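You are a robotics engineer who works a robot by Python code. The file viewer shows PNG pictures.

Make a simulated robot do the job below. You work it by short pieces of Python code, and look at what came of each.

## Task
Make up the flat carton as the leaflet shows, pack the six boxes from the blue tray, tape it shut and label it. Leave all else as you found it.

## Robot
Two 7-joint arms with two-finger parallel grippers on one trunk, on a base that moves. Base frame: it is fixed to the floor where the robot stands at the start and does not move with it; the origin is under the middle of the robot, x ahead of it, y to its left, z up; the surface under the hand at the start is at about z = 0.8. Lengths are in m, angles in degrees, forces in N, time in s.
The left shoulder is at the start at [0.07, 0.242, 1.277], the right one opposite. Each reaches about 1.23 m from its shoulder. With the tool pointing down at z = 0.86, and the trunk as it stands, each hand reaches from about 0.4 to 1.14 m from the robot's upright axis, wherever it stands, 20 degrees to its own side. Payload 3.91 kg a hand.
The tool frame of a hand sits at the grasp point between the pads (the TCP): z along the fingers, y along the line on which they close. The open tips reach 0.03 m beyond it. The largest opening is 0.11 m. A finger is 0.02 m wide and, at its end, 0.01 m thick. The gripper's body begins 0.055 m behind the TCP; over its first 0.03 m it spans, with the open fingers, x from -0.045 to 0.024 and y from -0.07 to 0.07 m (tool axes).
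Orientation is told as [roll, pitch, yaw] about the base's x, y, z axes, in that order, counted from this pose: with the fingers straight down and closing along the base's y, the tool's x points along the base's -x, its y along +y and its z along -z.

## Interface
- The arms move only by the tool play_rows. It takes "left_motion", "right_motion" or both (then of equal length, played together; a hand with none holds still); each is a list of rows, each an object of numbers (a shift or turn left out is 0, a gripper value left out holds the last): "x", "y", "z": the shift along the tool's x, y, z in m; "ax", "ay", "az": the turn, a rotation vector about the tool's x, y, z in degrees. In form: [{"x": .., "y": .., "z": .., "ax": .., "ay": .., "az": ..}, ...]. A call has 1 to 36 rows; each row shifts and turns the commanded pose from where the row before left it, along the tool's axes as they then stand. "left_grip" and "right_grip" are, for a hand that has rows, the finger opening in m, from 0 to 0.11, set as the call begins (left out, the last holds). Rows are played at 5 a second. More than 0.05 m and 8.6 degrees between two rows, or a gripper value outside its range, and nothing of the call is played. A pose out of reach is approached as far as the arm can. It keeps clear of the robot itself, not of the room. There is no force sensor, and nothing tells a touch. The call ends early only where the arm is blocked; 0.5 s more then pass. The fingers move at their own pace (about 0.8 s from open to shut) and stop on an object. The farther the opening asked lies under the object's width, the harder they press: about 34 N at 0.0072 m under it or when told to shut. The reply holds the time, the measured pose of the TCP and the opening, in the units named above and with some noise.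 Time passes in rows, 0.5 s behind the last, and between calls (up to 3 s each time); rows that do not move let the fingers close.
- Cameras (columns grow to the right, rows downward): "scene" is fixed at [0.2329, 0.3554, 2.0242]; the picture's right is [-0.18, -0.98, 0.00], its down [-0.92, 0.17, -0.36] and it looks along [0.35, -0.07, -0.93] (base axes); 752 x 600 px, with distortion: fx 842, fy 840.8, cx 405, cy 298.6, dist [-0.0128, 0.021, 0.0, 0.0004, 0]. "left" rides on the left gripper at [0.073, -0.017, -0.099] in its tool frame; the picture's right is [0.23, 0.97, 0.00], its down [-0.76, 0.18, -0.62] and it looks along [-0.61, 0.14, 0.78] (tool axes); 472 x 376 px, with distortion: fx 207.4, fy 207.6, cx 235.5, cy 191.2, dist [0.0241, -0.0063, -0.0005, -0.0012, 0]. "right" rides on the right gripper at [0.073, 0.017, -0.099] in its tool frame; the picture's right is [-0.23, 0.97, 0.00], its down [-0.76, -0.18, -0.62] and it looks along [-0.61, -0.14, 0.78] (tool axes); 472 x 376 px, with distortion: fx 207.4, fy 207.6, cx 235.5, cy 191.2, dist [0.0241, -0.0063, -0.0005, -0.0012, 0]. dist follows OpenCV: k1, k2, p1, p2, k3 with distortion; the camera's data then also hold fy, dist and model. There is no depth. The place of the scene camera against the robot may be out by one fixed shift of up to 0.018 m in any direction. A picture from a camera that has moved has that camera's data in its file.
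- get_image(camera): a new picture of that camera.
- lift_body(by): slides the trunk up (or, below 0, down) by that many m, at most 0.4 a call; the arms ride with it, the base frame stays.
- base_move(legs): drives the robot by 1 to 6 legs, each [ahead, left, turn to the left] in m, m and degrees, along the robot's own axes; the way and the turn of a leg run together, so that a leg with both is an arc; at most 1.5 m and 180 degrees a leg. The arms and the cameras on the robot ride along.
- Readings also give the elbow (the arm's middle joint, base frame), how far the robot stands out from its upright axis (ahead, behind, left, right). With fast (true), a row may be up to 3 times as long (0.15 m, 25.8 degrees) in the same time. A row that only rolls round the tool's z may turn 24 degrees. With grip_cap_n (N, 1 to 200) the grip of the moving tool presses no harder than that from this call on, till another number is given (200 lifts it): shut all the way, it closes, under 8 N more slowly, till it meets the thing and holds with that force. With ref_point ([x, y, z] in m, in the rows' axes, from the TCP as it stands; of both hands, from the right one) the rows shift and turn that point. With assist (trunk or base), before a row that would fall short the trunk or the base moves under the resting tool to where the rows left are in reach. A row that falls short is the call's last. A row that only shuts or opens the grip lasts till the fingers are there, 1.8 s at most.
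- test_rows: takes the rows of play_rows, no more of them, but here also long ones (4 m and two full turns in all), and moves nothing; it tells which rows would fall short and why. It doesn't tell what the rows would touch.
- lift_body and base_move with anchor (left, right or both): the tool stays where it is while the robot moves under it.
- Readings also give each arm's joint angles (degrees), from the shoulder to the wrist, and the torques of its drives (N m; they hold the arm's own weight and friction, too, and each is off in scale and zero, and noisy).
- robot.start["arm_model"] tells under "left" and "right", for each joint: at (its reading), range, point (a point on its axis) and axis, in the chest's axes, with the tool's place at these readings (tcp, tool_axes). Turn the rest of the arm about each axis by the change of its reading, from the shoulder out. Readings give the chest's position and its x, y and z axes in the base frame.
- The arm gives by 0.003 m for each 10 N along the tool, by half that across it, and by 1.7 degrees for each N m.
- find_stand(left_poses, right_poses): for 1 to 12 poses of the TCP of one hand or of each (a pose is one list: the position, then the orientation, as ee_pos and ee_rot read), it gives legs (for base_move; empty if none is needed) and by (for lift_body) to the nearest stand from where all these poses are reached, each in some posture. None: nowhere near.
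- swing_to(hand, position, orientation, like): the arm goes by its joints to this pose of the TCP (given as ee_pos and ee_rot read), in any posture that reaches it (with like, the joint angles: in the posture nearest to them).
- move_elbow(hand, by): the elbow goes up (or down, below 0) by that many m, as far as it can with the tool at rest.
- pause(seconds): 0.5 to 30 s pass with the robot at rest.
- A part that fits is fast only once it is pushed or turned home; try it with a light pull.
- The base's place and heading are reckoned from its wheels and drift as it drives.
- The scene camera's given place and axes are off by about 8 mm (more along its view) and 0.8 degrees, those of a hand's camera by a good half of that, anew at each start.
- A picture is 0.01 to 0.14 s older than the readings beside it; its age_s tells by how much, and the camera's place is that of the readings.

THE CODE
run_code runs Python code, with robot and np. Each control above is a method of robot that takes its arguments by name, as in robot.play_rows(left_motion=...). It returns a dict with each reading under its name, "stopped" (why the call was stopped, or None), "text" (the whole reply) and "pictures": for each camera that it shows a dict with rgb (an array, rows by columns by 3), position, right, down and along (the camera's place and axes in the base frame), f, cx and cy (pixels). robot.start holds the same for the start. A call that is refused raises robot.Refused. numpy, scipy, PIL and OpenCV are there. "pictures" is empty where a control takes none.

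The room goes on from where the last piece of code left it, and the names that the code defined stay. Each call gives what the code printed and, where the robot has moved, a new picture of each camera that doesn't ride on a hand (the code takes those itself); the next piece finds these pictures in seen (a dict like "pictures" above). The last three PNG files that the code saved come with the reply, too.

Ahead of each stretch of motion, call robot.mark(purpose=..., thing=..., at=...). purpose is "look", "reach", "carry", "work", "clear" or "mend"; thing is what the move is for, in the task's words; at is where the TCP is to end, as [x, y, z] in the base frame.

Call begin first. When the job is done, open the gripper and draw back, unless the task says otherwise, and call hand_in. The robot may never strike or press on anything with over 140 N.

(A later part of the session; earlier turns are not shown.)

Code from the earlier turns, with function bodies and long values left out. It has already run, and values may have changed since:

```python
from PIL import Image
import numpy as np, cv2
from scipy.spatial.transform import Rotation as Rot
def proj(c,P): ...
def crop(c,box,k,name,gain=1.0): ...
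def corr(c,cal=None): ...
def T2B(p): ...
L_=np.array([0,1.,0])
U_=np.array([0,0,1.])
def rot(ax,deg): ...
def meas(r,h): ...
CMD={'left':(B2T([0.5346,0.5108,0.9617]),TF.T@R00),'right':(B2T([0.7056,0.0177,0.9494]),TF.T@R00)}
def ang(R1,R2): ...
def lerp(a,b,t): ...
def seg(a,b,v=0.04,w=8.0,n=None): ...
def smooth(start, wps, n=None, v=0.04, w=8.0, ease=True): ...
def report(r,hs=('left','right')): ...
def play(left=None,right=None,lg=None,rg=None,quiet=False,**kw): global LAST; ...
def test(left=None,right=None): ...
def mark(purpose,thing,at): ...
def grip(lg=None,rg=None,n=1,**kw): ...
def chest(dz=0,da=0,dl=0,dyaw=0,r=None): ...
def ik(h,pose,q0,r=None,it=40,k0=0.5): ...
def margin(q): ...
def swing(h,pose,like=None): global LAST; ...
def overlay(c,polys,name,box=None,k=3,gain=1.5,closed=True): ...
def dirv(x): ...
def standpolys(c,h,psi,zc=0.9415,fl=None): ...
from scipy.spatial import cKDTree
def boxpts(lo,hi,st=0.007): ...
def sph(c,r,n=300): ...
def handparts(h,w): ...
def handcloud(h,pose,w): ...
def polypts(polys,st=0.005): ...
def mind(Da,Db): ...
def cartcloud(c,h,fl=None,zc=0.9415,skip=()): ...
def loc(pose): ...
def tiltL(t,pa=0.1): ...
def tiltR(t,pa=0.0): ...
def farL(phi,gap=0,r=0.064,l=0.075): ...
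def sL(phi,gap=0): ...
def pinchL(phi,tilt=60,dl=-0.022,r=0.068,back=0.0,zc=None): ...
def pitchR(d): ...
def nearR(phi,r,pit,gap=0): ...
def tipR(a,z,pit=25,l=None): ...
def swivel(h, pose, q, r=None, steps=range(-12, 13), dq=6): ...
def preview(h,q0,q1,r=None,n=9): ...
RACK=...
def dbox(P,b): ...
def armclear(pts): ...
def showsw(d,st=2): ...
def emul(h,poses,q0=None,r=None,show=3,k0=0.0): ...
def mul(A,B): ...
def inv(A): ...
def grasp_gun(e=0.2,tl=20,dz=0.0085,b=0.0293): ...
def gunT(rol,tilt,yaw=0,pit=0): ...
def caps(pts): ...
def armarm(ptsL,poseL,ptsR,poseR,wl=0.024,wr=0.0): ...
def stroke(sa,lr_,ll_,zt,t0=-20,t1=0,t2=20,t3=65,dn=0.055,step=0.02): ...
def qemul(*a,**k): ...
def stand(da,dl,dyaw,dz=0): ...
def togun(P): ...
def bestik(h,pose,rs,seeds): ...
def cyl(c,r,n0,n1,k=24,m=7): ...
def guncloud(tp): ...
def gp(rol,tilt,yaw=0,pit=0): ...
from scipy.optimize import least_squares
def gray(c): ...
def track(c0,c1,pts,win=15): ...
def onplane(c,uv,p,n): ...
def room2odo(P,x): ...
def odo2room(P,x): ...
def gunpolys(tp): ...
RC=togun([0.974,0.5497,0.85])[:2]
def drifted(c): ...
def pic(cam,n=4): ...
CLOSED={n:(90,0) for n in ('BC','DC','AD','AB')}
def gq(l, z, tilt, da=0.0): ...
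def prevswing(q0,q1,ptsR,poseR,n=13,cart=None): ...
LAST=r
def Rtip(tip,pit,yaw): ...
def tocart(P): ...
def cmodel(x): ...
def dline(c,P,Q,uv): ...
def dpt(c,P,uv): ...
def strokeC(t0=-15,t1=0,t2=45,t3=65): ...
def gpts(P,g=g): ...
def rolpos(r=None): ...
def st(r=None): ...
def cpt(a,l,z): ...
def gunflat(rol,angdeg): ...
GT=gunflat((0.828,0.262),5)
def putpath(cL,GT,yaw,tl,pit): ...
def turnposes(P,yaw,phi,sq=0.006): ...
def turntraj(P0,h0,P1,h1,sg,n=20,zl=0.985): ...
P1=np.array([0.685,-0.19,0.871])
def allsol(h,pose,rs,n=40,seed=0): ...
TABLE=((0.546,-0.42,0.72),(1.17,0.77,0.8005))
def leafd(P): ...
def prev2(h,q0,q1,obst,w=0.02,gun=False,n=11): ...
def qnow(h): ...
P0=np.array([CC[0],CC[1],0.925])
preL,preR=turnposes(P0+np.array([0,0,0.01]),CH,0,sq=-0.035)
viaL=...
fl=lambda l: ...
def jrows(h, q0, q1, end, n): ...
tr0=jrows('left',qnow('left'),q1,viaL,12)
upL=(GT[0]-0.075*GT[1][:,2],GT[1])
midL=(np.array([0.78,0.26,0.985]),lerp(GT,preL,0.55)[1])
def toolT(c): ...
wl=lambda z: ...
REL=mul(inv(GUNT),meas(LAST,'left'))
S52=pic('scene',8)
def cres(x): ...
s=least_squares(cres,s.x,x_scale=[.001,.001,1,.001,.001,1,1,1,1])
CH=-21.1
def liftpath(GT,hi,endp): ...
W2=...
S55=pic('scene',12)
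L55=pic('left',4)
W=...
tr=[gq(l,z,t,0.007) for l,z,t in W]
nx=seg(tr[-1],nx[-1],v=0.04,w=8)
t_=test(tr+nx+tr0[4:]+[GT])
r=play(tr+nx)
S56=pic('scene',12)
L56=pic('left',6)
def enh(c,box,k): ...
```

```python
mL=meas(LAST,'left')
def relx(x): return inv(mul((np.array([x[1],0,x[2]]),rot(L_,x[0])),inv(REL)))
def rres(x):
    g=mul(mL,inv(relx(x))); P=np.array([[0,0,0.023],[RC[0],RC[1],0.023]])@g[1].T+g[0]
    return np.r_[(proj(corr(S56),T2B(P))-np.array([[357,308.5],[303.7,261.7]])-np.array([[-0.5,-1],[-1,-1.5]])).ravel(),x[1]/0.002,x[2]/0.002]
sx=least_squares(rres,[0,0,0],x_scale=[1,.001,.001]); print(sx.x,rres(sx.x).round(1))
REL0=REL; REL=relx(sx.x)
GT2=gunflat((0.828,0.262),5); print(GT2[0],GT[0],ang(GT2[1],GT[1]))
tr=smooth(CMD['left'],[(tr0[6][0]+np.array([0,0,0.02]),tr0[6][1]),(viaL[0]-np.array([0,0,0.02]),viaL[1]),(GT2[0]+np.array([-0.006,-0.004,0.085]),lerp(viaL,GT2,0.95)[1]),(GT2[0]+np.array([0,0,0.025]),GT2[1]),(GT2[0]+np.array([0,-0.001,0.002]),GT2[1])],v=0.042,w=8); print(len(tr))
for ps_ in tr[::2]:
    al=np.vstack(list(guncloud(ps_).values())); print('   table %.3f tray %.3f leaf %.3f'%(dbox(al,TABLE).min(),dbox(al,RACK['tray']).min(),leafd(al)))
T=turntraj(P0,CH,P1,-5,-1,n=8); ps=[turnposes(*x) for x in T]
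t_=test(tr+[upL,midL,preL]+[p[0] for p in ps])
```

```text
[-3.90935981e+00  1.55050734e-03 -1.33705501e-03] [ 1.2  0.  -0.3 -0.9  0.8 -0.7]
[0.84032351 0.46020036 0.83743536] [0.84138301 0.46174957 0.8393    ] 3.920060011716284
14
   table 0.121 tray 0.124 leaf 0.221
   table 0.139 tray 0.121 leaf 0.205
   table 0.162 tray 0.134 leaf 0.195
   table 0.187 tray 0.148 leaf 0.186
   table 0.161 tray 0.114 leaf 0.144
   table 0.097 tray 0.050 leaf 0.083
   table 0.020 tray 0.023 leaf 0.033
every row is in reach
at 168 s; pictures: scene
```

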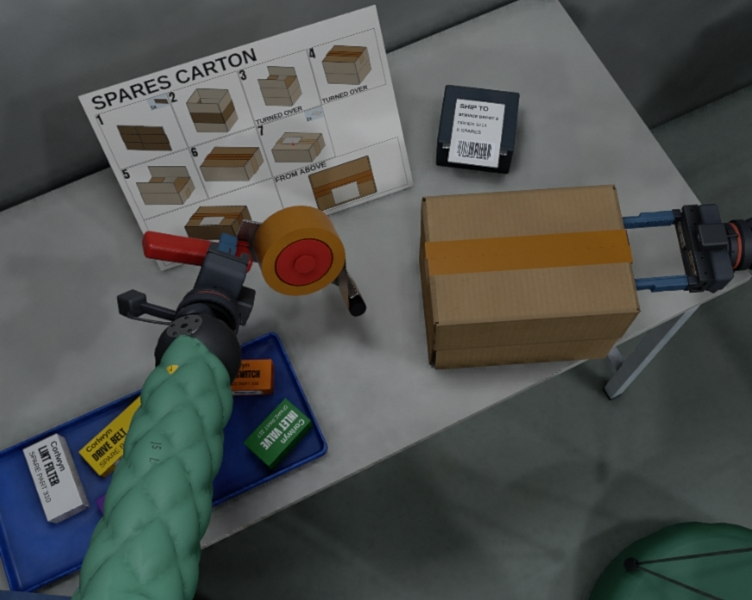

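```python
def cres(x):
    m=cmodel(x); r=[]
    pts=track(S52,S56,[[611,186],[421,202],[639,311],[437,327]],9)-np.array([[611,186],[421,202],[639,311],[437,327]])
    for P,u,d in zip((m['fw'][1],m['fw'][0],m['nw'][1],m['nw'][0]),((612.0,184.7),(420.0,200.5),(639.5,311.8),(437,328)),pts): r+=list(dpt(S56,P,np.array(u)+d))
    return np.array(r+[(x[4]-0.9945)/0.001,x[5],x[6],x[7]*3,x[8]*3,x[3]/0.002])
s=least_squares(cres,s.x,x_scale=[.001,.001,1,.001,.001,1,1,1,1]); print(s.x.round(4))
CC=np.r_[s.x[:2],0]; CH=s.x[2]; P0=np.array([CC[0],CC[1],0.925])
print('R tip l',tocart(meas(LAST,'right')[0])[1]+0.03)
preL=turnposes(P0+np.array([0,0,0.01]),CH,0,sq=-0.035)[0]; preR=turnposes(P0,CH,0,sq=-0.012)[1]
trR=smooth(CMD['right'],[(CMD['right'][0]-0.012*CMD['right'][1][:,2],CMD['right'][1]),preR],n=8)
mark('carry','tape gun',tuple(GT2[0]))
r=play(tr,trR)
GTM=meas(LAST,'left')
mark('clear','tape gun',tuple(upL[0]))
r=grip(lg=0.05,quiet=True)
upL=(GT2[0]-0.075*GT2[1][:,2],GT2[1]); mid2=(preL[0]+np.array([0.008,0.02,0.035]),lerp(GT,preL,0.95)[1])
trL=smooth(CMD['left'],[upL,midL,mid2,preL],v=0.048,w=8.4)
t_=test(trL+[p[0] for p in ps]); assert 'every row' in t_['text']
mark('reach','carton',tuple(turnposes(P0,CH,0)[0][0]))
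r=play(trL)
L57=pic('left',6); R57=pic('right',6); S57=pic('scene',6)
overlay(L57,standpolys(CC,CH,CH+90,0.9425,CLOSED)[9:10],'a.png',None,3,1.4); overlay(R57,standpolys(CC,CH,CH+90,0.9425,CLOSED)[3:4],'b.png',None,3,1.4)
```

```text
[ 6.66000e-01 -6.30000e-02 -2.22513e+01  2.10000e-03  9.94300e-01
  0.00000e+00 -0.00000e+00  2.21600e-01  5.32000e-02]
R tip l -0.1351
left p [0.8377 0.4602 0.8413] err mm [-2.6  1.   1.9] rot err [-1.7  0.3  0.4] w 0.0218 q [53.5, 50.4, -72.2, 34.0, 104.6, -70.1, -108.1] tq [35.12, 22.45, 8.47, 2.01, -0.76, -0.41, -0.35] elb [0.4  0.35 1.24]
right p [ 0.5988 -0.2227  0.9262] err mm [-1.   2.2  1.2] rot err [ 0.1 -0.5 -0.4] w 0.0802 q [31.6, 37.0, -77.7, 102.5, 24.9, 14.5, 13.5] tq [29.87, 6.71, 10.28, 14.78, -0.27, 0.97, 0.39] elb [ 0.28 -0.82  1.08]
t 176.4 stopped None chest [0.0815, -0.2488, 1.4557]
left hand would fall short: row 20, 21, 22, 23, 24, 25 (row 20: joint 6, 7 at its end (1 is at the shoulder); short by 0.013 m and 13.0 degrees; another posture of the arm reaches the last pose; with assist the robot looks for a place from which the rows are in reach)
Traceback (most recent call last):
  File "code152", line 19, in <module>
    t_=test(trL+[p[0] for p in ps]); assert 'every row' in t_['text']
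                                            ^^^^^^^^^^^^^^^^^^^^^^^^^
AssertionError
at 177 s; pictures: scene
```

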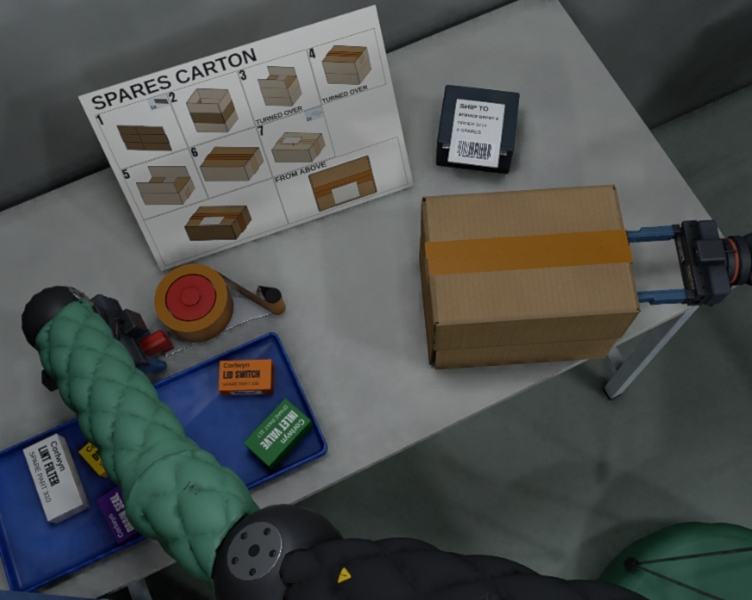

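```python
gunobs=guncloud(GTM); obst=dict(cartcloud(CC,CH,CLOSED,0.9435)); obst.update(gunobs)
for s0,e0 in (((0.77,0.43,1.03),(0.70,0.20,1.04)),((0.74,0.40,1.05),(0.72,0.22,1.04))):
    A0=(np.array(s0),rot(L_,-25)@GT2[1]); o=qemul('left',smooth(CMD['left'],[upL,A0])); qa=o[-1][0]
    B0=(np.array(e0),rot(U_,35)@preL[1]); B0=(B0[0],Rot.from_rotvec(np.radians(15)*B0[1][:,1]).as_matrix()@B0[1])
    qb,e,pts=ik('left',B0,[60,65,-95,80,-6,60,50],k0=0); print(qa.round(0),qb.round(0),e,B0[1][:,2].round(2))
    prev2('left',qa,qb,obst,w=0.05)
```

```text
[ 48.  78. -68.  82. 104. -44. -94.] [ 61.  75. -96.  89.  -3.  56.  59.] 6.586989771649624e-16 [ 0.21 -0.94 -0.26]
[0.77 0.43 1.03] z [ 0.4 -0.3 -0.9] elb [0.22 0.49 1.37] 0.063 table 0.187 tray 0.137 leaf 0.241 (152, 'fing', 'roll')
[0.79 0.44 1.03] z [ 0.6 -0.2 -0.8] elb [0.23 0.49 1.37] 0.064 table 0.182 tray 0.132 leaf 0.247 (138, 'fing', 'roll')
[0.82 0.44 1.03] z [ 0.7 -0.1 -0.7] elb [0.23 0.49 1.37] 0.065 table 0.186 tray 0.137 leaf 0.225 (134, 'fing', 'roll')
[0.83 0.43 1.04] z [ 0.8 -0.1 -0.6] elb [0.23 0.49 1.37] 0.066 table 0.197 tray 0.153 leaf 0.209 (140, 'fing', 'roll')
[0.85 0.41 1.06] z [ 0.9 -0.1 -0.5] elb [0.24 0.48 1.37] 0.067 table 0.211 tray 0.172 leaf 0.200 (154, 'fing', 'roll')
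[0.85 0.38 1.07] z [ 0.9 -0.2 -0.4] elb [0.24 0.48 1.37] 0.068 table 0.225 tray 0.175 leaf 0.198 (169, 'fing', 'roll')
[0.84 0.34 1.07] z [ 0.9 -0.4 -0.3] elb [0.24 0.48 1.37] 0.069 table 0.214 tray 0.164 leaf 0.204 (176, 'cam', 'roll')
[0.82 0.3  1.08] z [ 0.8 -0.6 -0.2] elb [0.25 0.48 1.37] 0.071 table 0.202 tray 0.153 leaf 0.213 (164, 'cam', 'roll')
[0.79 0.26 1.07] z [ 0.6 -0.7 -0.2] elb [0.25 0.48 1.37] 0.072 table 0.190 tray 0.141 leaf 0.230 (161, 'cam', 'roll')
[0.75 0.22 1.06] z [ 0.4 -0.9 -0.2] elb [0.25 0.48 1.37] 0.073 table 0.178 tray 0.129 leaf 0.253 (133, 'fing', 'AB')
[0.7  0.2  1.04] z [ 0.2 -0.9 -0.3] elb [0.26 0.48 1.37] 0.074 table 0.168 tray 0.119 leaf 0.285 (90, 'fing', 'AB')
dev 0.104 sink 0.003
[ 48.  82. -70.  90. 101. -42. -88.] [ 62.  74. -96.  84.  -3.  59.  60.] 4.504546585786264e-16 [ 0.21 -0.94 -0.26]
[0.74 0.4  1.05] z [ 0.4 -0.3 -0.9] elb [0.2 0.5 1.4] 0.056 table 0.207 tray 0.157 leaf 0.273 (178, 'fing', 'roll')
[0.77 0.41 1.05] z [ 0.6 -0.2 -0.8] elb [0.2  0.5  1.39] 0.057 table 0.201 tray 0.152 leaf 0.250 (159, 'fing', 'roll')
[0.8  0.42 1.05] z [ 0.7 -0.1 -0.7] elb [0.21 0.49 1.39] 0.059 table 0.204 tray 0.155 leaf 0.233 (151, 'fing', 'roll')
[0.82 0.41 1.06] z [ 0.8 -0.1 -0.6] elb [0.22 0.49 1.38] 0.06 table 0.214 tray 0.167 leaf 0.223 (156, 'fing', 'roll')
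[0.83 0.4  1.07] z [ 0.9 -0.2 -0.5] elb [0.22 0.49 1.38] 0.062 table 0.227 tray 0.184 leaf 0.216 (169, 'fing', 'roll')
[0.84 0.37 1.08] z [ 0.9 -0.3 -0.3] elb [0.23 0.49 1.38] 0.065 table 0.231 tray 0.182 leaf 0.212 (181, 'fing', 'roll')
[0.84 0.34 1.08] z [ 0.9 -0.4 -0.3] elb [0.24 0.48 1.37] 0.067 table 0.219 tray 0.170 leaf 0.213 (182, 'cam', 'roll')
[0.82 0.3  1.08] z [ 0.8 -0.6 -0.2] elb [0.25 0.48 1.37] 0.07 table 0.206 tray 0.157 leaf 0.218 (167, 'cam', 'roll')
[0.8  0.27 1.07] z [ 0.6 -0.8 -0.2] elb [0.25 0.48 1.37] 0.073 table 0.193 tray 0.143 leaf 0.229 (160, 'cam', 'roll')
[0.76 0.24 1.06] z [ 0.4 -0.9 -0.2] elb [0.26 0.48 1.37] 0.076 table 0.180 tray 0.130 leaf 0.246 (151, 'fing', 'AB')
[0.72 0.22 1.04] z [ 0.2 -0.9 -0.3] elb [0.27 0.47 1.37] 0.079 table 0.168 tray 0.119 leaf 0.270 (114, 'fing', 'AB')
dev 0.110 sink 0.000
at 177 s; pictures: none, as the robot has not moved
```

```python
A0=(np.array((0.77,0.43,1.03)),rot(L_,-25)@GT2[1]); B0=(np.array((0.70,0.20,1.04)),B0[1])
r=play(smooth(CMD['left'],[upL,A0],v=0.048,w=8.4))
qb,e,pts=ik('left',B0,[60,65,-95,80,-6,60,50],k0=0)
mark('reach','carton',tuple(turnposes(P0,CH,0)[0][0]))
r=swing('left',B0,qb)
trL=smooth(CMD['left'],[mid2,preL],v=0.04,w=8); print([mind(handcloud('left',p,0.08),obst)[0][0] for p in trL])
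T=turntraj(P0,CH,P1,-5,-1,n=8); ps=[turnposes(*x) for x in T]
t_=test(trL+[p[0] for p in ps]); assert 'every row' in t_['text'] and qnow('left')[5]>0
r=play(trL,lg=0.08)
L57=pic('left',6); R57=pic('right',6); S57=pic('scene',6)
overlay(L57,standpolys(CC,CH,CH+90,0.9425,CLOSED)[9:10],'a.png',None,3,1.4); overlay(R57,standpolys(CC,CH,CH+90,0.9425,CLOSED)[3:4],'b.png',None,3,1.4)
```

```text
left p [0.7733 0.4292 1.0311] err mm [ 3.3 -0.8  1.1] rot err [-0.1  0.1  0.1] w 0.0498 q [49.2, 79.3, -69.2, 83.2, 103.8, -43.7, -92.7] tq [22.96, 30.2, 16.76, 2.11, -0.22, -0.04, -0.13] elb [0.21 0.49 1.38]
t 179.0 stopped None chest [0.08, -0.2472, 1.4552]
left p [0.6996 0.2003 1.04  ] err mm [-0.4  0.3  0. ] rot err [ 0.1 -0.1  0.1] w 0.0498 q [61.0, 76.1, -95.1, 90.2, -3.4, 54.7, 59.2] tq [23.51, 19.85, 14.62, 2.24, 0.33, -0.08, -0.14] elb [0.25 0.48 1.37]
t 184.0 stopped None chest [0.0793, -0.2479, 1.4557]
[76, 69, 64, 59, 48, 32, 24]
every row is in reach
left p [0.7406 0.1199 0.9355] err mm [-0.4 -0.3  0.5] rot err [-0.1 -0.2  0.1] w 0.0799 q [56.7, 50.1, -95.1, 58.3, -8.5, 97.0, 51.8] tq [35.86, 17.99, 11.27, 1.06, 0.26, -0.01, -0.15] elb [0.41 0.35 1.25]
t 185.9 stopped None chest [0.0825, -0.2478, 1.4559]
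at 186 s; pictures: scene, a.png, b.png
```

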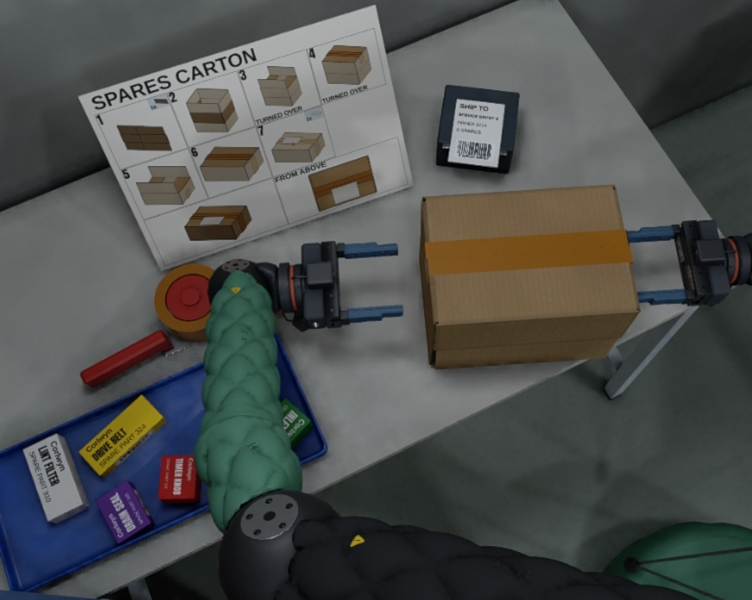

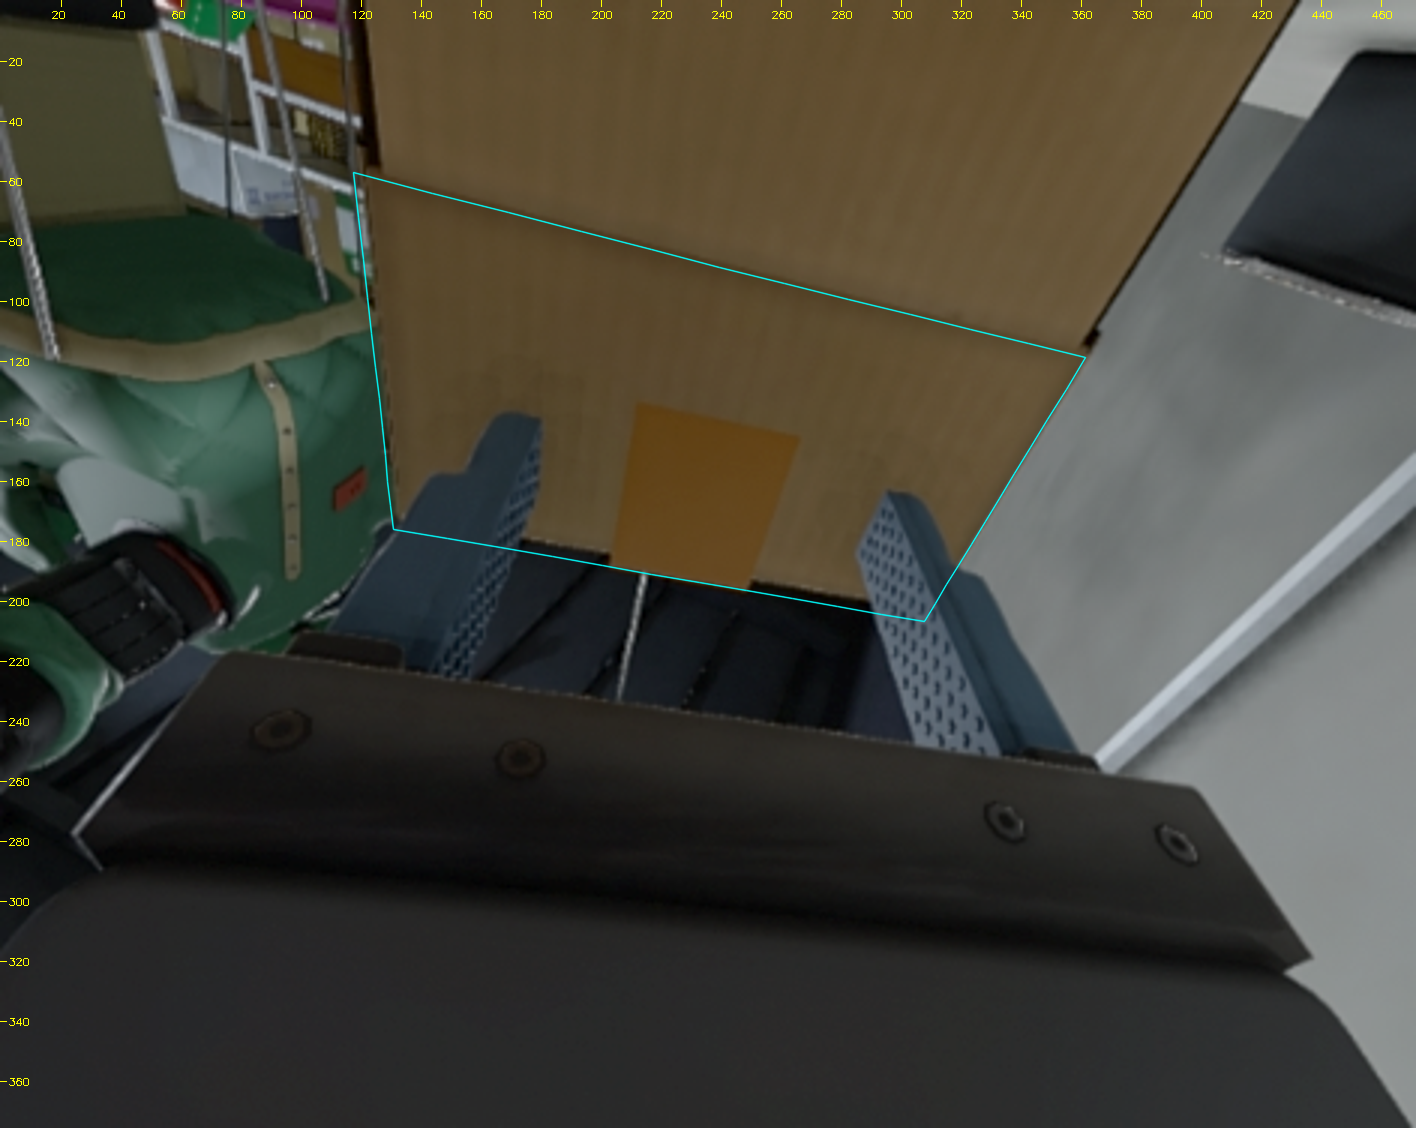

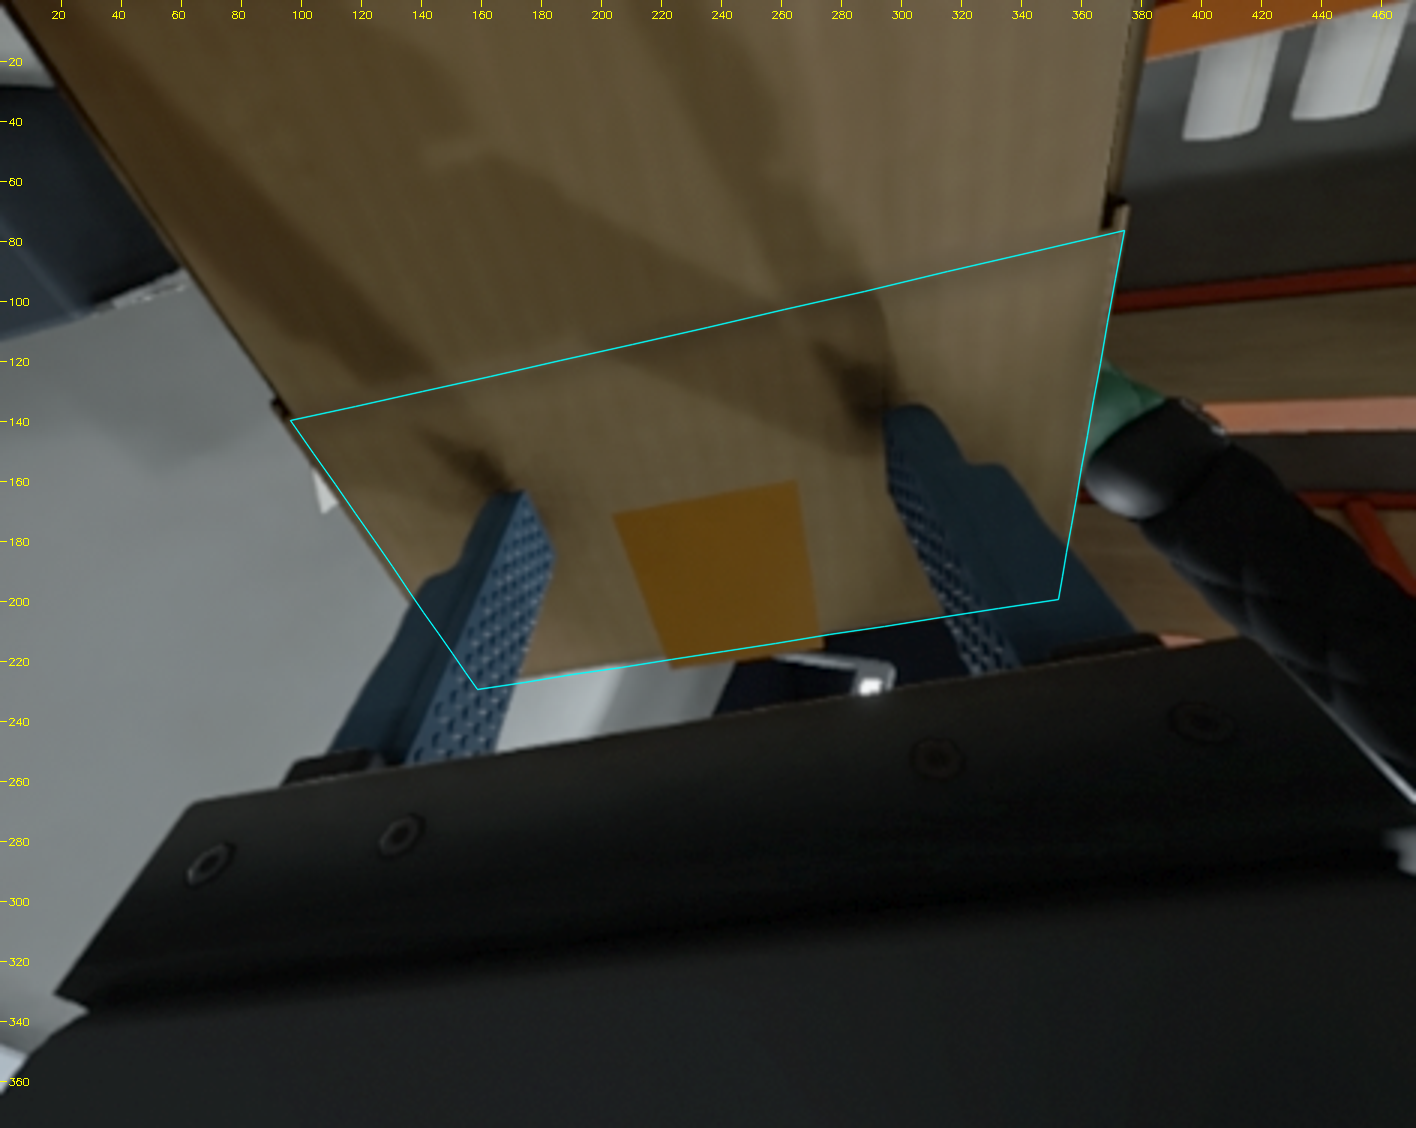

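```python
REL=REL0
def gq2(c,h,l,z,tilt,da=0):
    Q=rot(U_,h); p=gp((da,l,z),tilt); return (np.array([c[0],c[1],0])+Q@p[0],Q@p[1])
for c,h in (((0.685,-0.19),-5),((0.70,-0.15),0),((0.70,-0.15),-8)):
  for dz in (0,-0.1):
    rs=chest(dz); P=stroke(0,-0.133,0.133,0.906,-15,0,45,68,0.05); poses=[gq2(c,h,p[1],p[2],t) for p,t in P]
    Q=rot(U_,h); Rp=Rtip(np.array([c[0],c[1],0])+Q@np.array([0.01,0.04,0.905]),25,h); Rb=Rtip(np.array([c[0],c[1],0])+Q@np.array([-0.055,0.03,0.905]),25,h)
    qr,e,pr=ik('right',Rp,[28,1,-66,98,-33,-79,-115],rs,k0=0); qr2,e,pr2=ik('right',Rb,qr,rs,k0=0)
    ql,e,pts=ik('left',poses[0],[82,20,-115,118,4,-99,-81],rs,k0=0); sw=swivel('left',poses[0],ql,rs)
    for k in (-4,0):
        o2=qemul('left',poses,sw[k][0],rs)
        D=np.array([armarm(x[2],p_,*( (pr,Rp) if i<9 else (pr2,Rb))) for i,(x,p_) in enumerate(zip(o2,poses)) if i%2==0])
        print(c,h,dz,k,'R',qr.round(0),pr[3].round(2),'L',sw[k][0].round(0),sw[k][2][3].round(2),'aa',D.min(0),'rack',min(armclear(x[2]) for x in o2)[0],'m %.0f'%min(margin(x[0]) for x in o2),'j6min %.0f'%min(abs(x[0][5]) for x in o2))
```

```text
(0.685, -0.19) -5 0 -4 R [  22.    9.  -65.   98.  -37.  -75. -107.] [ 0.27 -0.58  0.96] L [  54.   18.  -95.  110.  -19.  -97. -101.] [0.51 0.08 1.14] aa [0.007 0.047 0.008 0.044] rack 0.072 m 15 j6min 27
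(0.685, -0.19) -5 0 0 R [  22.    9.  -65.   98.  -37.  -75. -107.] [ 0.27 -0.58  0.96] L [  75.   12. -117.  110.    0. -101.  -78.] [0.6  0.02 1.3 ] aa [0.046 0.047 0.07  0.044] rack 0.073 m 13 j6min 37
(0.685, -0.19) -5 -0.1 -4 R [  25.    9.  -63.  107.  -33.  -83. -115.] [ 0.3  -0.57  0.87] L [  60.   18.  -91.  117.  -12. -102. -106.] [0.54 0.08 1.09] aa [-0.022  0.074 -0.022  0.044] rack 0.073 m 9 j6min 23
(0.685, -0.19) -5 -0.1 0 R [  25.    9.  -63.  107.  -33.  -83. -115.] [ 0.3  -0.57  0.87] L [  81.   13. -112.  117.    6. -104.  -82.] [0.61 0.04 1.26] aa [0.074 0.074 0.07  0.044] rack 0.057 m 9 j6min 30
(0.7, -0.15) 0 0 -4 R [  24.    7.  -67.   95.  -35.  -71. -109.] [ 0.29 -0.56  0.97] L [  54.   20.  -93.  109.  -17.  -97. -100.] [0.51 0.11 1.15] aa [0.011 0.058 0.012 0.044] rack 0.063 m 15 j6min 32
(0.7, -0.15) 0 0 0 R [  24.    7.  -67.   95.  -35.  -71. -109.] [ 0.29 -0.56  0.97] L [  76.   15. -117.  109.    1. -101.  -77.] [0.6  0.05 1.31] aa [0.057 0.058 0.07  0.044] rack 0.065 m 13 j6min 40
(0.7, -0.15) 0 -0.1 -4 R [  27.    7.  -64.  104.  -30.  -79. -116.] [ 0.31 -0.55  0.88] L [  59.   21.  -89.  115.  -11. -103. -105.] [0.54 0.11 1.09] aa [-0.019  0.074 -0.019  0.044] rack 0.054 m 9 j6min 30
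(0.7, -0.15) 0 -0.1 0 R [  27.    7.  -64.  104.  -30.  -79. -116.] [ 0.31 -0.55  0.88] L [  82.   17. -112.  115.    7. -104.  -81.] [0.61 0.07 1.27] aa [0.074 0.074 0.07  0.044] rack 0.049 m 9 j6min 33
(0.7, -0.15) -8 0 -4 R [  24.    4.  -65.   92.  -39.  -77. -106.] [ 0.29 -0.53  0.97] L [  55.   23.  -96.  114.  -18.  -93. -101.] [0.51 0.13 1.16] aa [0.015 0.038 0.019 0.044] rack 0.07 m 16 j6min 19
(0.7, -0.15) -8 0 0 R [  24.    4.  -65.   92.  -39.  -77. -106.] [ 0.29 -0.53  0.97] L [  77.   17. -120.  114.   -3.  -97.  -78.] [0.6  0.07 1.32] aa [0.038 0.038 0.07  0.044] rack 0.07 m 16 j6min 30
(0.7, -0.15) -8 -0.1 -4 R [  26.    3.  -63.  101.  -35.  -84. -114.] [ 0.31 -0.52  0.88] L [  60.   24.  -92.  121.  -12.  -98. -106.] [0.53 0.13 1.1 ] aa [-0.014  0.07  -0.013  0.044] rack 0.067 m 10 j6min 11
(0.7, -0.15) -8 -0.1 0 R [  26.    3.  -63.  101.  -35.  -84. -114.] [ 0.31 -0.52  0.88] L [  83.   18. -115.  121.    4. -100.  -82.] [0.61 0.09 1.28] aa [0.07  0.07  0.07  0.044] rack 0.054 m 10 j6min 23
at 186 s; pictures: none, as the robot has not moved
```

```python
mark('carry','carton',tuple(turnposes(P1,-3,-180)[0][0]))
ap=[turnposes(P0,CH,0,sq=q_) for q_ in (-0.02,-0.008,-0.001,0.003,0.006)]
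apL=[p[0] for p in ap]; apR=[turnposes(P0,CH,0,sq=q_)[1] for q_ in (-0.01,-0.006,-0.002,0.002,0.005)]
r=play(apL,apR)
def tips(): 
    a=meas(LAST,'left'); b=meas(LAST,'right'); ta=a[0]+0.03*a[1][:,2]; tb=b[0]+0.03*b[1][:,2]; print('tip gap %.4f'%np.linalg.norm(ta-tb),'mid',((ta+tb)/2).round(4))
tips()
up_=[turnposes(P0+np.array([0.004*i,0,z]),CH,0,sq=0.0058) for i,z in enumerate((0.008,0.02,0.033))]
r=play([p[0] for p in up_],[p[1] for p in up_]); tips()
L58=pic('left',4); R58=pic('right',4); crop(L58,(0,0,472,376),2,'a.png',1.4); crop(R58,(0,0,472,376),2,'b.png',1.4)
```

```text
left p [0.7286 0.0881 0.9254] err mm [3.2 5.8 0.4] rot err [ 0.  -0.1  0.3] w 0.0799 q [55.7, 50.1, -94.8, 62.0, -9.0, 93.1, 51.7] tq [31.29, 6.57, 9.68, 9.06, -0.02, -0.01, -0.23] elb [0.41 0.35 1.24]
right p [ 0.601  -0.213   0.9259] err mm [-5.2 -3.8  0.9] rot err [ 0.1 -0.4  0.1] w 0.0803 q [32.5, 36.0, -78.4, 101.7, 24.8, 14.4, 14.1] tq [31.71, -1.8, 10.4, 14.46, -0.24, 0.3, 0.24] elb [ 0.29 -0.81  1.07]
t 187.1 stopped None chest [0.0815, -0.2503, 1.4571]
tip gap 0.2670 mid [ 0.6649 -0.0624  0.9257]
left p [0.7353 0.0871 0.957 ] err mm [ 1.8  4.6 -1. ] rot err [ 0.1 -0.2  0. ] w 0.0799 q [58.0, 51.5, -95.2, 64.6, -8.5, 92.4, 53.6] tq [33.69, 6.27, 11.49, 8.65, 0.57, 0.08, -0.06] elb [0.41 0.36 1.26]
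right p [ 0.6091 -0.2143  0.9574] err mm [-5.4 -5.8 -0.6] rot err [-0.1 -0.5 -0.2] w 0.0803 q [33.7, 36.8, -77.5, 104.5, 25.4, 11.6, 14.9] tq [34.31, -3.24, 12.77, 17.12, 0.0, 0.96, 0.12] elb [ 0.3  -0.82  1.09]
t 188.0 stopped None chest [0.0825, -0.2491, 1.4581]
tip gap 0.2668 mid [ 0.6722 -0.0636  0.9572]
at 188 s; pictures: scene, a.png, b.png
```

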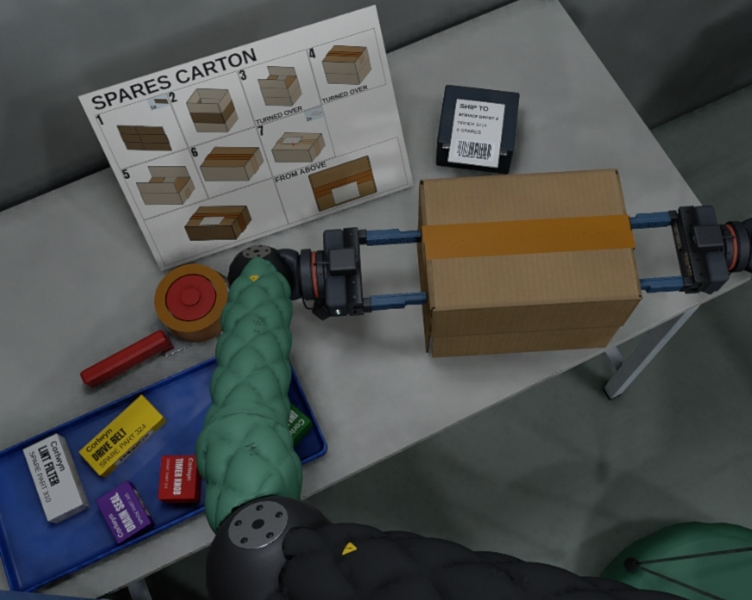

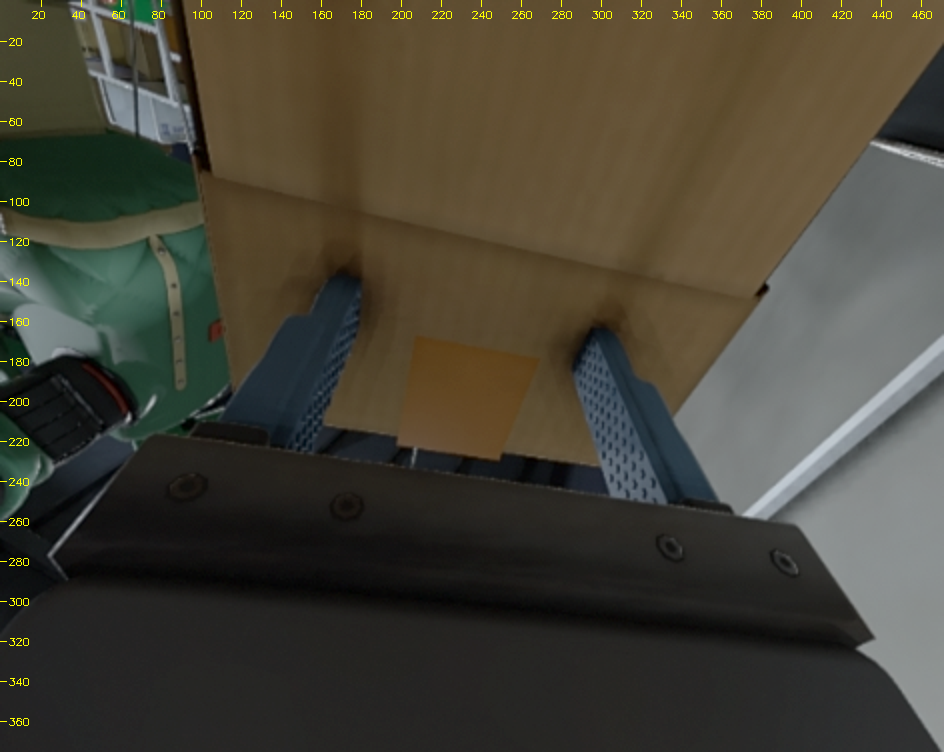

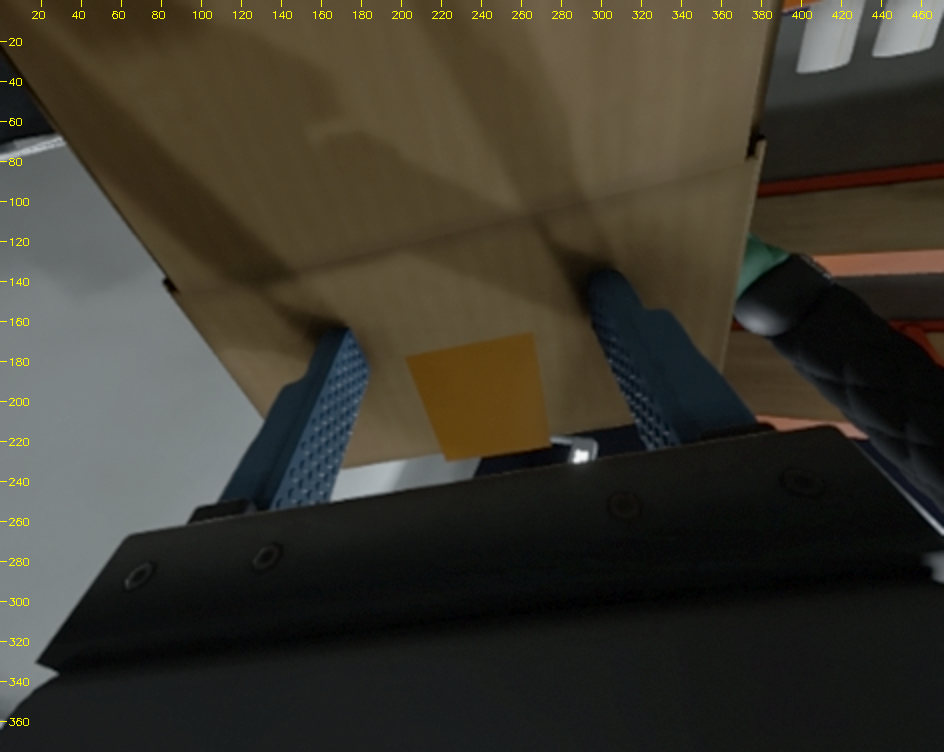

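```python
body0=np.vstack(list(cartcloud((0,0),0,CLOSED,0.0175).values()))
LABS=np.vstack([boxpts((-0.03,-0.06,0.8),(0.13,0.06,0.874),0.008)@rot(U_,-34).T+np.array([0.905,-0.123,0])])
print(LABS[:,0].min())
Pa=P0+np.array([0.008,0,0.033]); P1=np.array([0.685,-0.19,0.8005+0.0525+0.0175]); H1=-3
n=27; ts=np.cumsum(np.r_[0.5,np.ones(n-2),0.6]); ts/=ts[-1]
TT=[]
for t in ts:
    P=Pa+(P1-Pa)*t; P[2]=np.interp(t,[0,0.06,0.2,0.5,0.8,1],[Pa[2],0.972,0.985,0.975,0.945,0.897])
    TT.append((P,CH+(H1-CH)*t,-180*t))
for P,h,ph in TT[::2]:
    B=body0@(rot(U_,h)@rot(L_,ph)).T+P
    print('%.0f'%ph,'zmin %.3f'%B[:,2].min(),'label %.3f'%cKDTree(LABS).query(B)[0].min(),'leaf %.3f'%leafd(B))
PS=[turnposes(*x,sq=0.0058) for x in TT]
for i,h in enumerate(('left','right')):
    o=emul(h,[p[i] for p in PS],show=9); print(max(ang(a[i][1],b[i][1]) for a,b in zip(PS[:-1],PS[1:])), min(dbox(np.vstack(list(handcloud(h,p[i],0.08).values())),TABLE).min() for p in PS))
t_=test([p[0] for p in PS],[p[1] for p in PS])
```

```text
0.846577298615104
-3 zmin 0.924 label 0.117 leaf 0.165
-17 zmin 0.916 label 0.133 leaf 0.181
-31 zmin 0.907 label 0.155 leaf 0.198
-45 zmin 0.895 label 0.176 leaf 0.217
-59 zmin 0.885 label 0.195 leaf 0.237
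-72 zmin 0.881 label 0.169 leaf 0.218
-86 zmin 0.882 label 0.143 leaf 0.200
-100 zmin 0.867 label 0.119 leaf 0.184
-114 zmin 0.850 label 0.099 leaf 0.173
-128 zmin 0.840 label 0.086 leaf 0.166
-141 zmin 0.836 label 0.081 leaf 0.166
-155 zmin 0.830 label 0.078 leaf 0.156
-169 zmin 0.827 label 0.073 leaf 0.137
-180 zmin 0.829 label 0.068 leaf 0.187
0 [ 57.  51. -94.  64.  -8.  92.  51.] err 0.000 m 23 elb [0.41 0.35 1.26] (np.float64(0.061), 'tray')
9 [ 49.  54. -80.  74. -12.  81.  -5.] err 0.000 m 34 elb [0.37 0.38 1.24] (np.float64(0.086), 'tray')
18 [ 37.  53. -66.  78. -18.  73. -64.] err 0.000 m 42 elb [0.33 0.37 1.18] (np.float64(0.081), 'tray')
26 [  26.   47.  -54.   77.  -25.   68. -116.] err 0.000 m 47 elb [0.29 0.34 1.12] (np.float64(0.044), 'table')
left min clearance (np.float64(0.044), 'table') at 26 min margin 23 max err 0.000
6.93583595015592 0.043551579978415855
0 [ 35.  36. -79. 103.  24.  12.  14.] err 0.000 m 41 elb [ 0.31 -0.81  1.09] (np.float64(0.109), 'table')
9 [ 38.  40. -77. 101.  -3.  20. -17.] err 0.000 m 43 elb [ 0.32 -0.84  1.12] (np.float64(0.128), 'table')
18 [ 32.  39. -66.  94. -26.  36. -60.] err 0.000 m 50 elb [ 0.29 -0.84  1.09] (np.float64(0.119), 'table')
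26 [  26.   33.  -54.   83.  -38.   53. -108.] err 0.000 m 56 elb [ 0.26 -0.79  1.04] (np.float64(0.099), 'table')
right min clearance (np.float64(0.099), 'table') at 26 min margin 40 max err 0.000
6.93583595015592 0.04949999999999999
every row is in reach
at 188 s; pictures: scene
```

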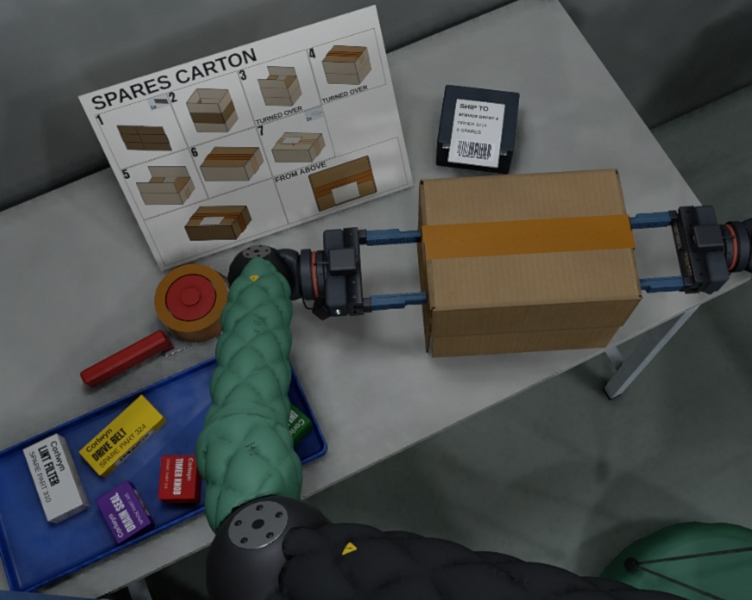

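```python
body0=np.vstack([polypts([P]) for P in standpolys((0,0),0,90,0.0175,CLOSED)]); print(body0.min(0),body0.max(0))
for P,h,ph in TT[::2]:
    B=body0@(rot(U_,h)@rot(L_,ph)).T+P
    print('%.0f'%ph,'zmin %.3f'%B[:,2].min(),'label %.3f'%cKDTree(LABS).query(B)[0].min(),'leaf %.3f'%leafd(B))
```

```text
[-0.0915 -0.1315 -0.1235] [0.0915 0.1315 0.0685]
-3 zmin 0.834 label 0.095 leaf 0.116
-17 zmin 0.830 label 0.066 leaf 0.115
-31 zmin 0.829 label 0.065 leaf 0.121
-45 zmin 0.831 label 0.091 leaf 0.131
-59 zmin 0.838 label 0.119 leaf 0.148
-72 zmin 0.854 label 0.083 leaf 0.131
-86 zmin 0.876 label 0.053 leaf 0.120
-100 zmin 0.867 label 0.040 leaf 0.116
-114 zmin 0.850 label 0.056 leaf 0.120
-128 zmin 0.840 label 0.072 leaf 0.133
-141 zmin 0.836 label 0.080 leaf 0.153
-155 zmin 0.830 label 0.078 leaf 0.156
-169 zmin 0.827 label 0.073 leaf 0.137
-180 zmin 0.829 label 0.068 leaf 0.187
at 188 s; pictures: none, as the robot has not moved
```

```python
r=play([p[0] for p in PS],[p[1] for p in PS]); tips()
L59=pic('left',4); R59=pic('right',4); S59=pic('scene',6); crop(L59,(0,0,472,376),2,'a.png',1.4); crop(R59,(0,0,472,376),2,'b.png',1.4)
```

```text
left p [ 0.6944 -0.028   0.8991] err mm [1.2 5.  2.1] rot err [-0.1  0.  -0.3] w 0.0801 q [25.8, 47.9, -53.7, 78.8, -25.6, 67.7, -115.6] tq [27.15, 12.85, 10.36, 16.15, 0.62, -0.3, -0.1] elb [0.28 0.35 1.12]
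right p [ 0.6771 -0.3532  0.8983] err mm [ 0.3 -6.2  1.3] rot err [-0.2 -0.4 -0.3] w 0.0807 q [24.9, 34.4, -53.3, 84.5, -38.1, 52.4, -107.8] tq [32.69, -1.51, 7.05, 20.13, 0.63, 0.28, 0.16] elb [ 0.25 -0.8   1.05]
t 194.1 stopped None chest [0.0828, -0.2502, 1.4565]
tip gap 0.2656 mid [ 0.6857 -0.1906  0.8987]
at 194 s; pictures: scene, a.png, b.png
```

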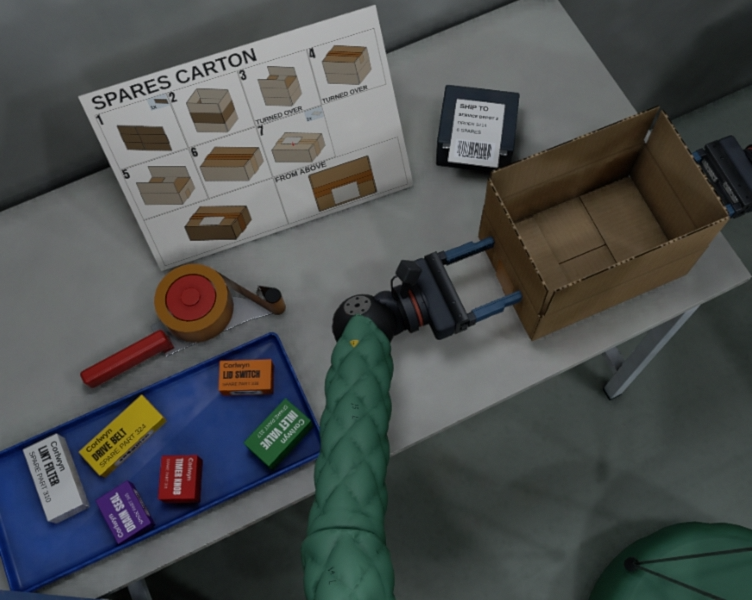

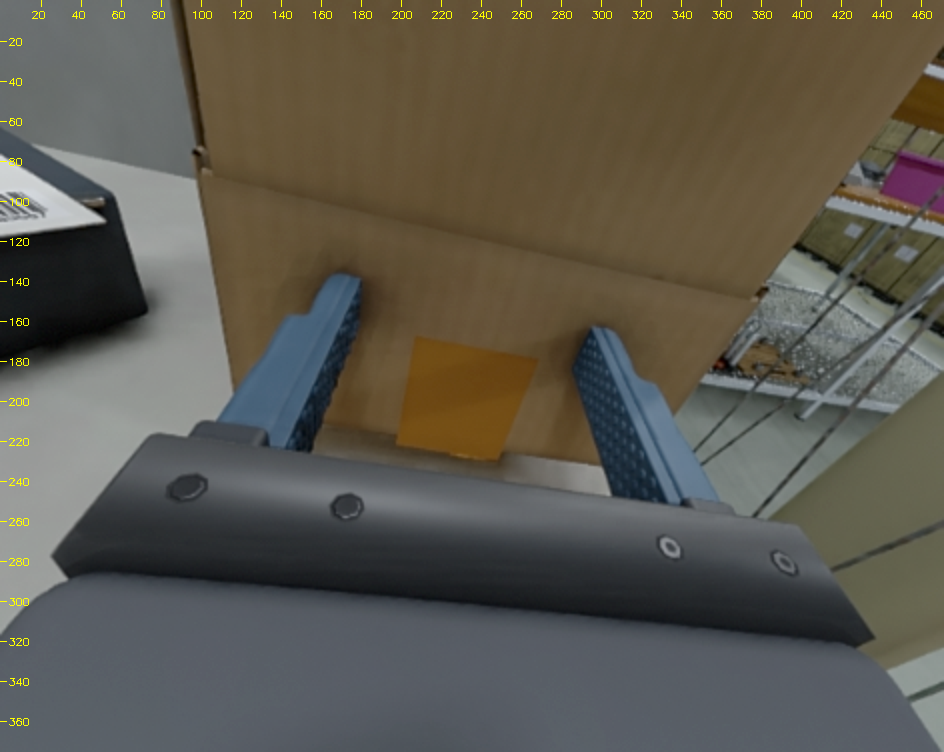

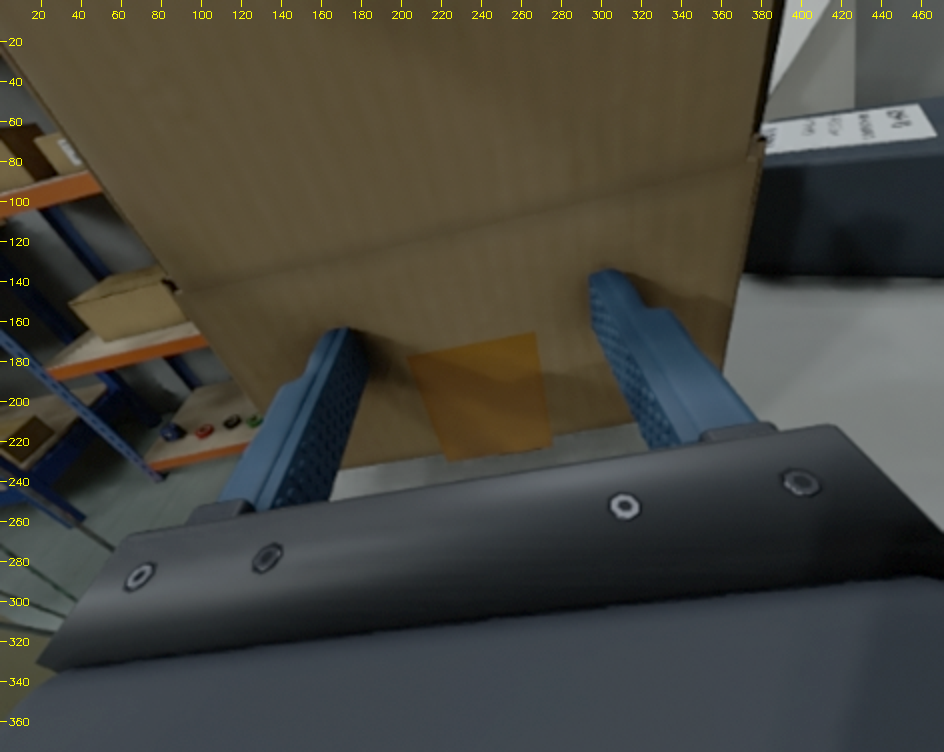

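```python
S60=pic('scene',16)
crop(S60,(10,385,175,555),8,'a.png',1.3); crop(S60,(150,345,325,515),8,'b.png',1.3)
```

```text
at 194 s; pictures: a.png, b.png
```

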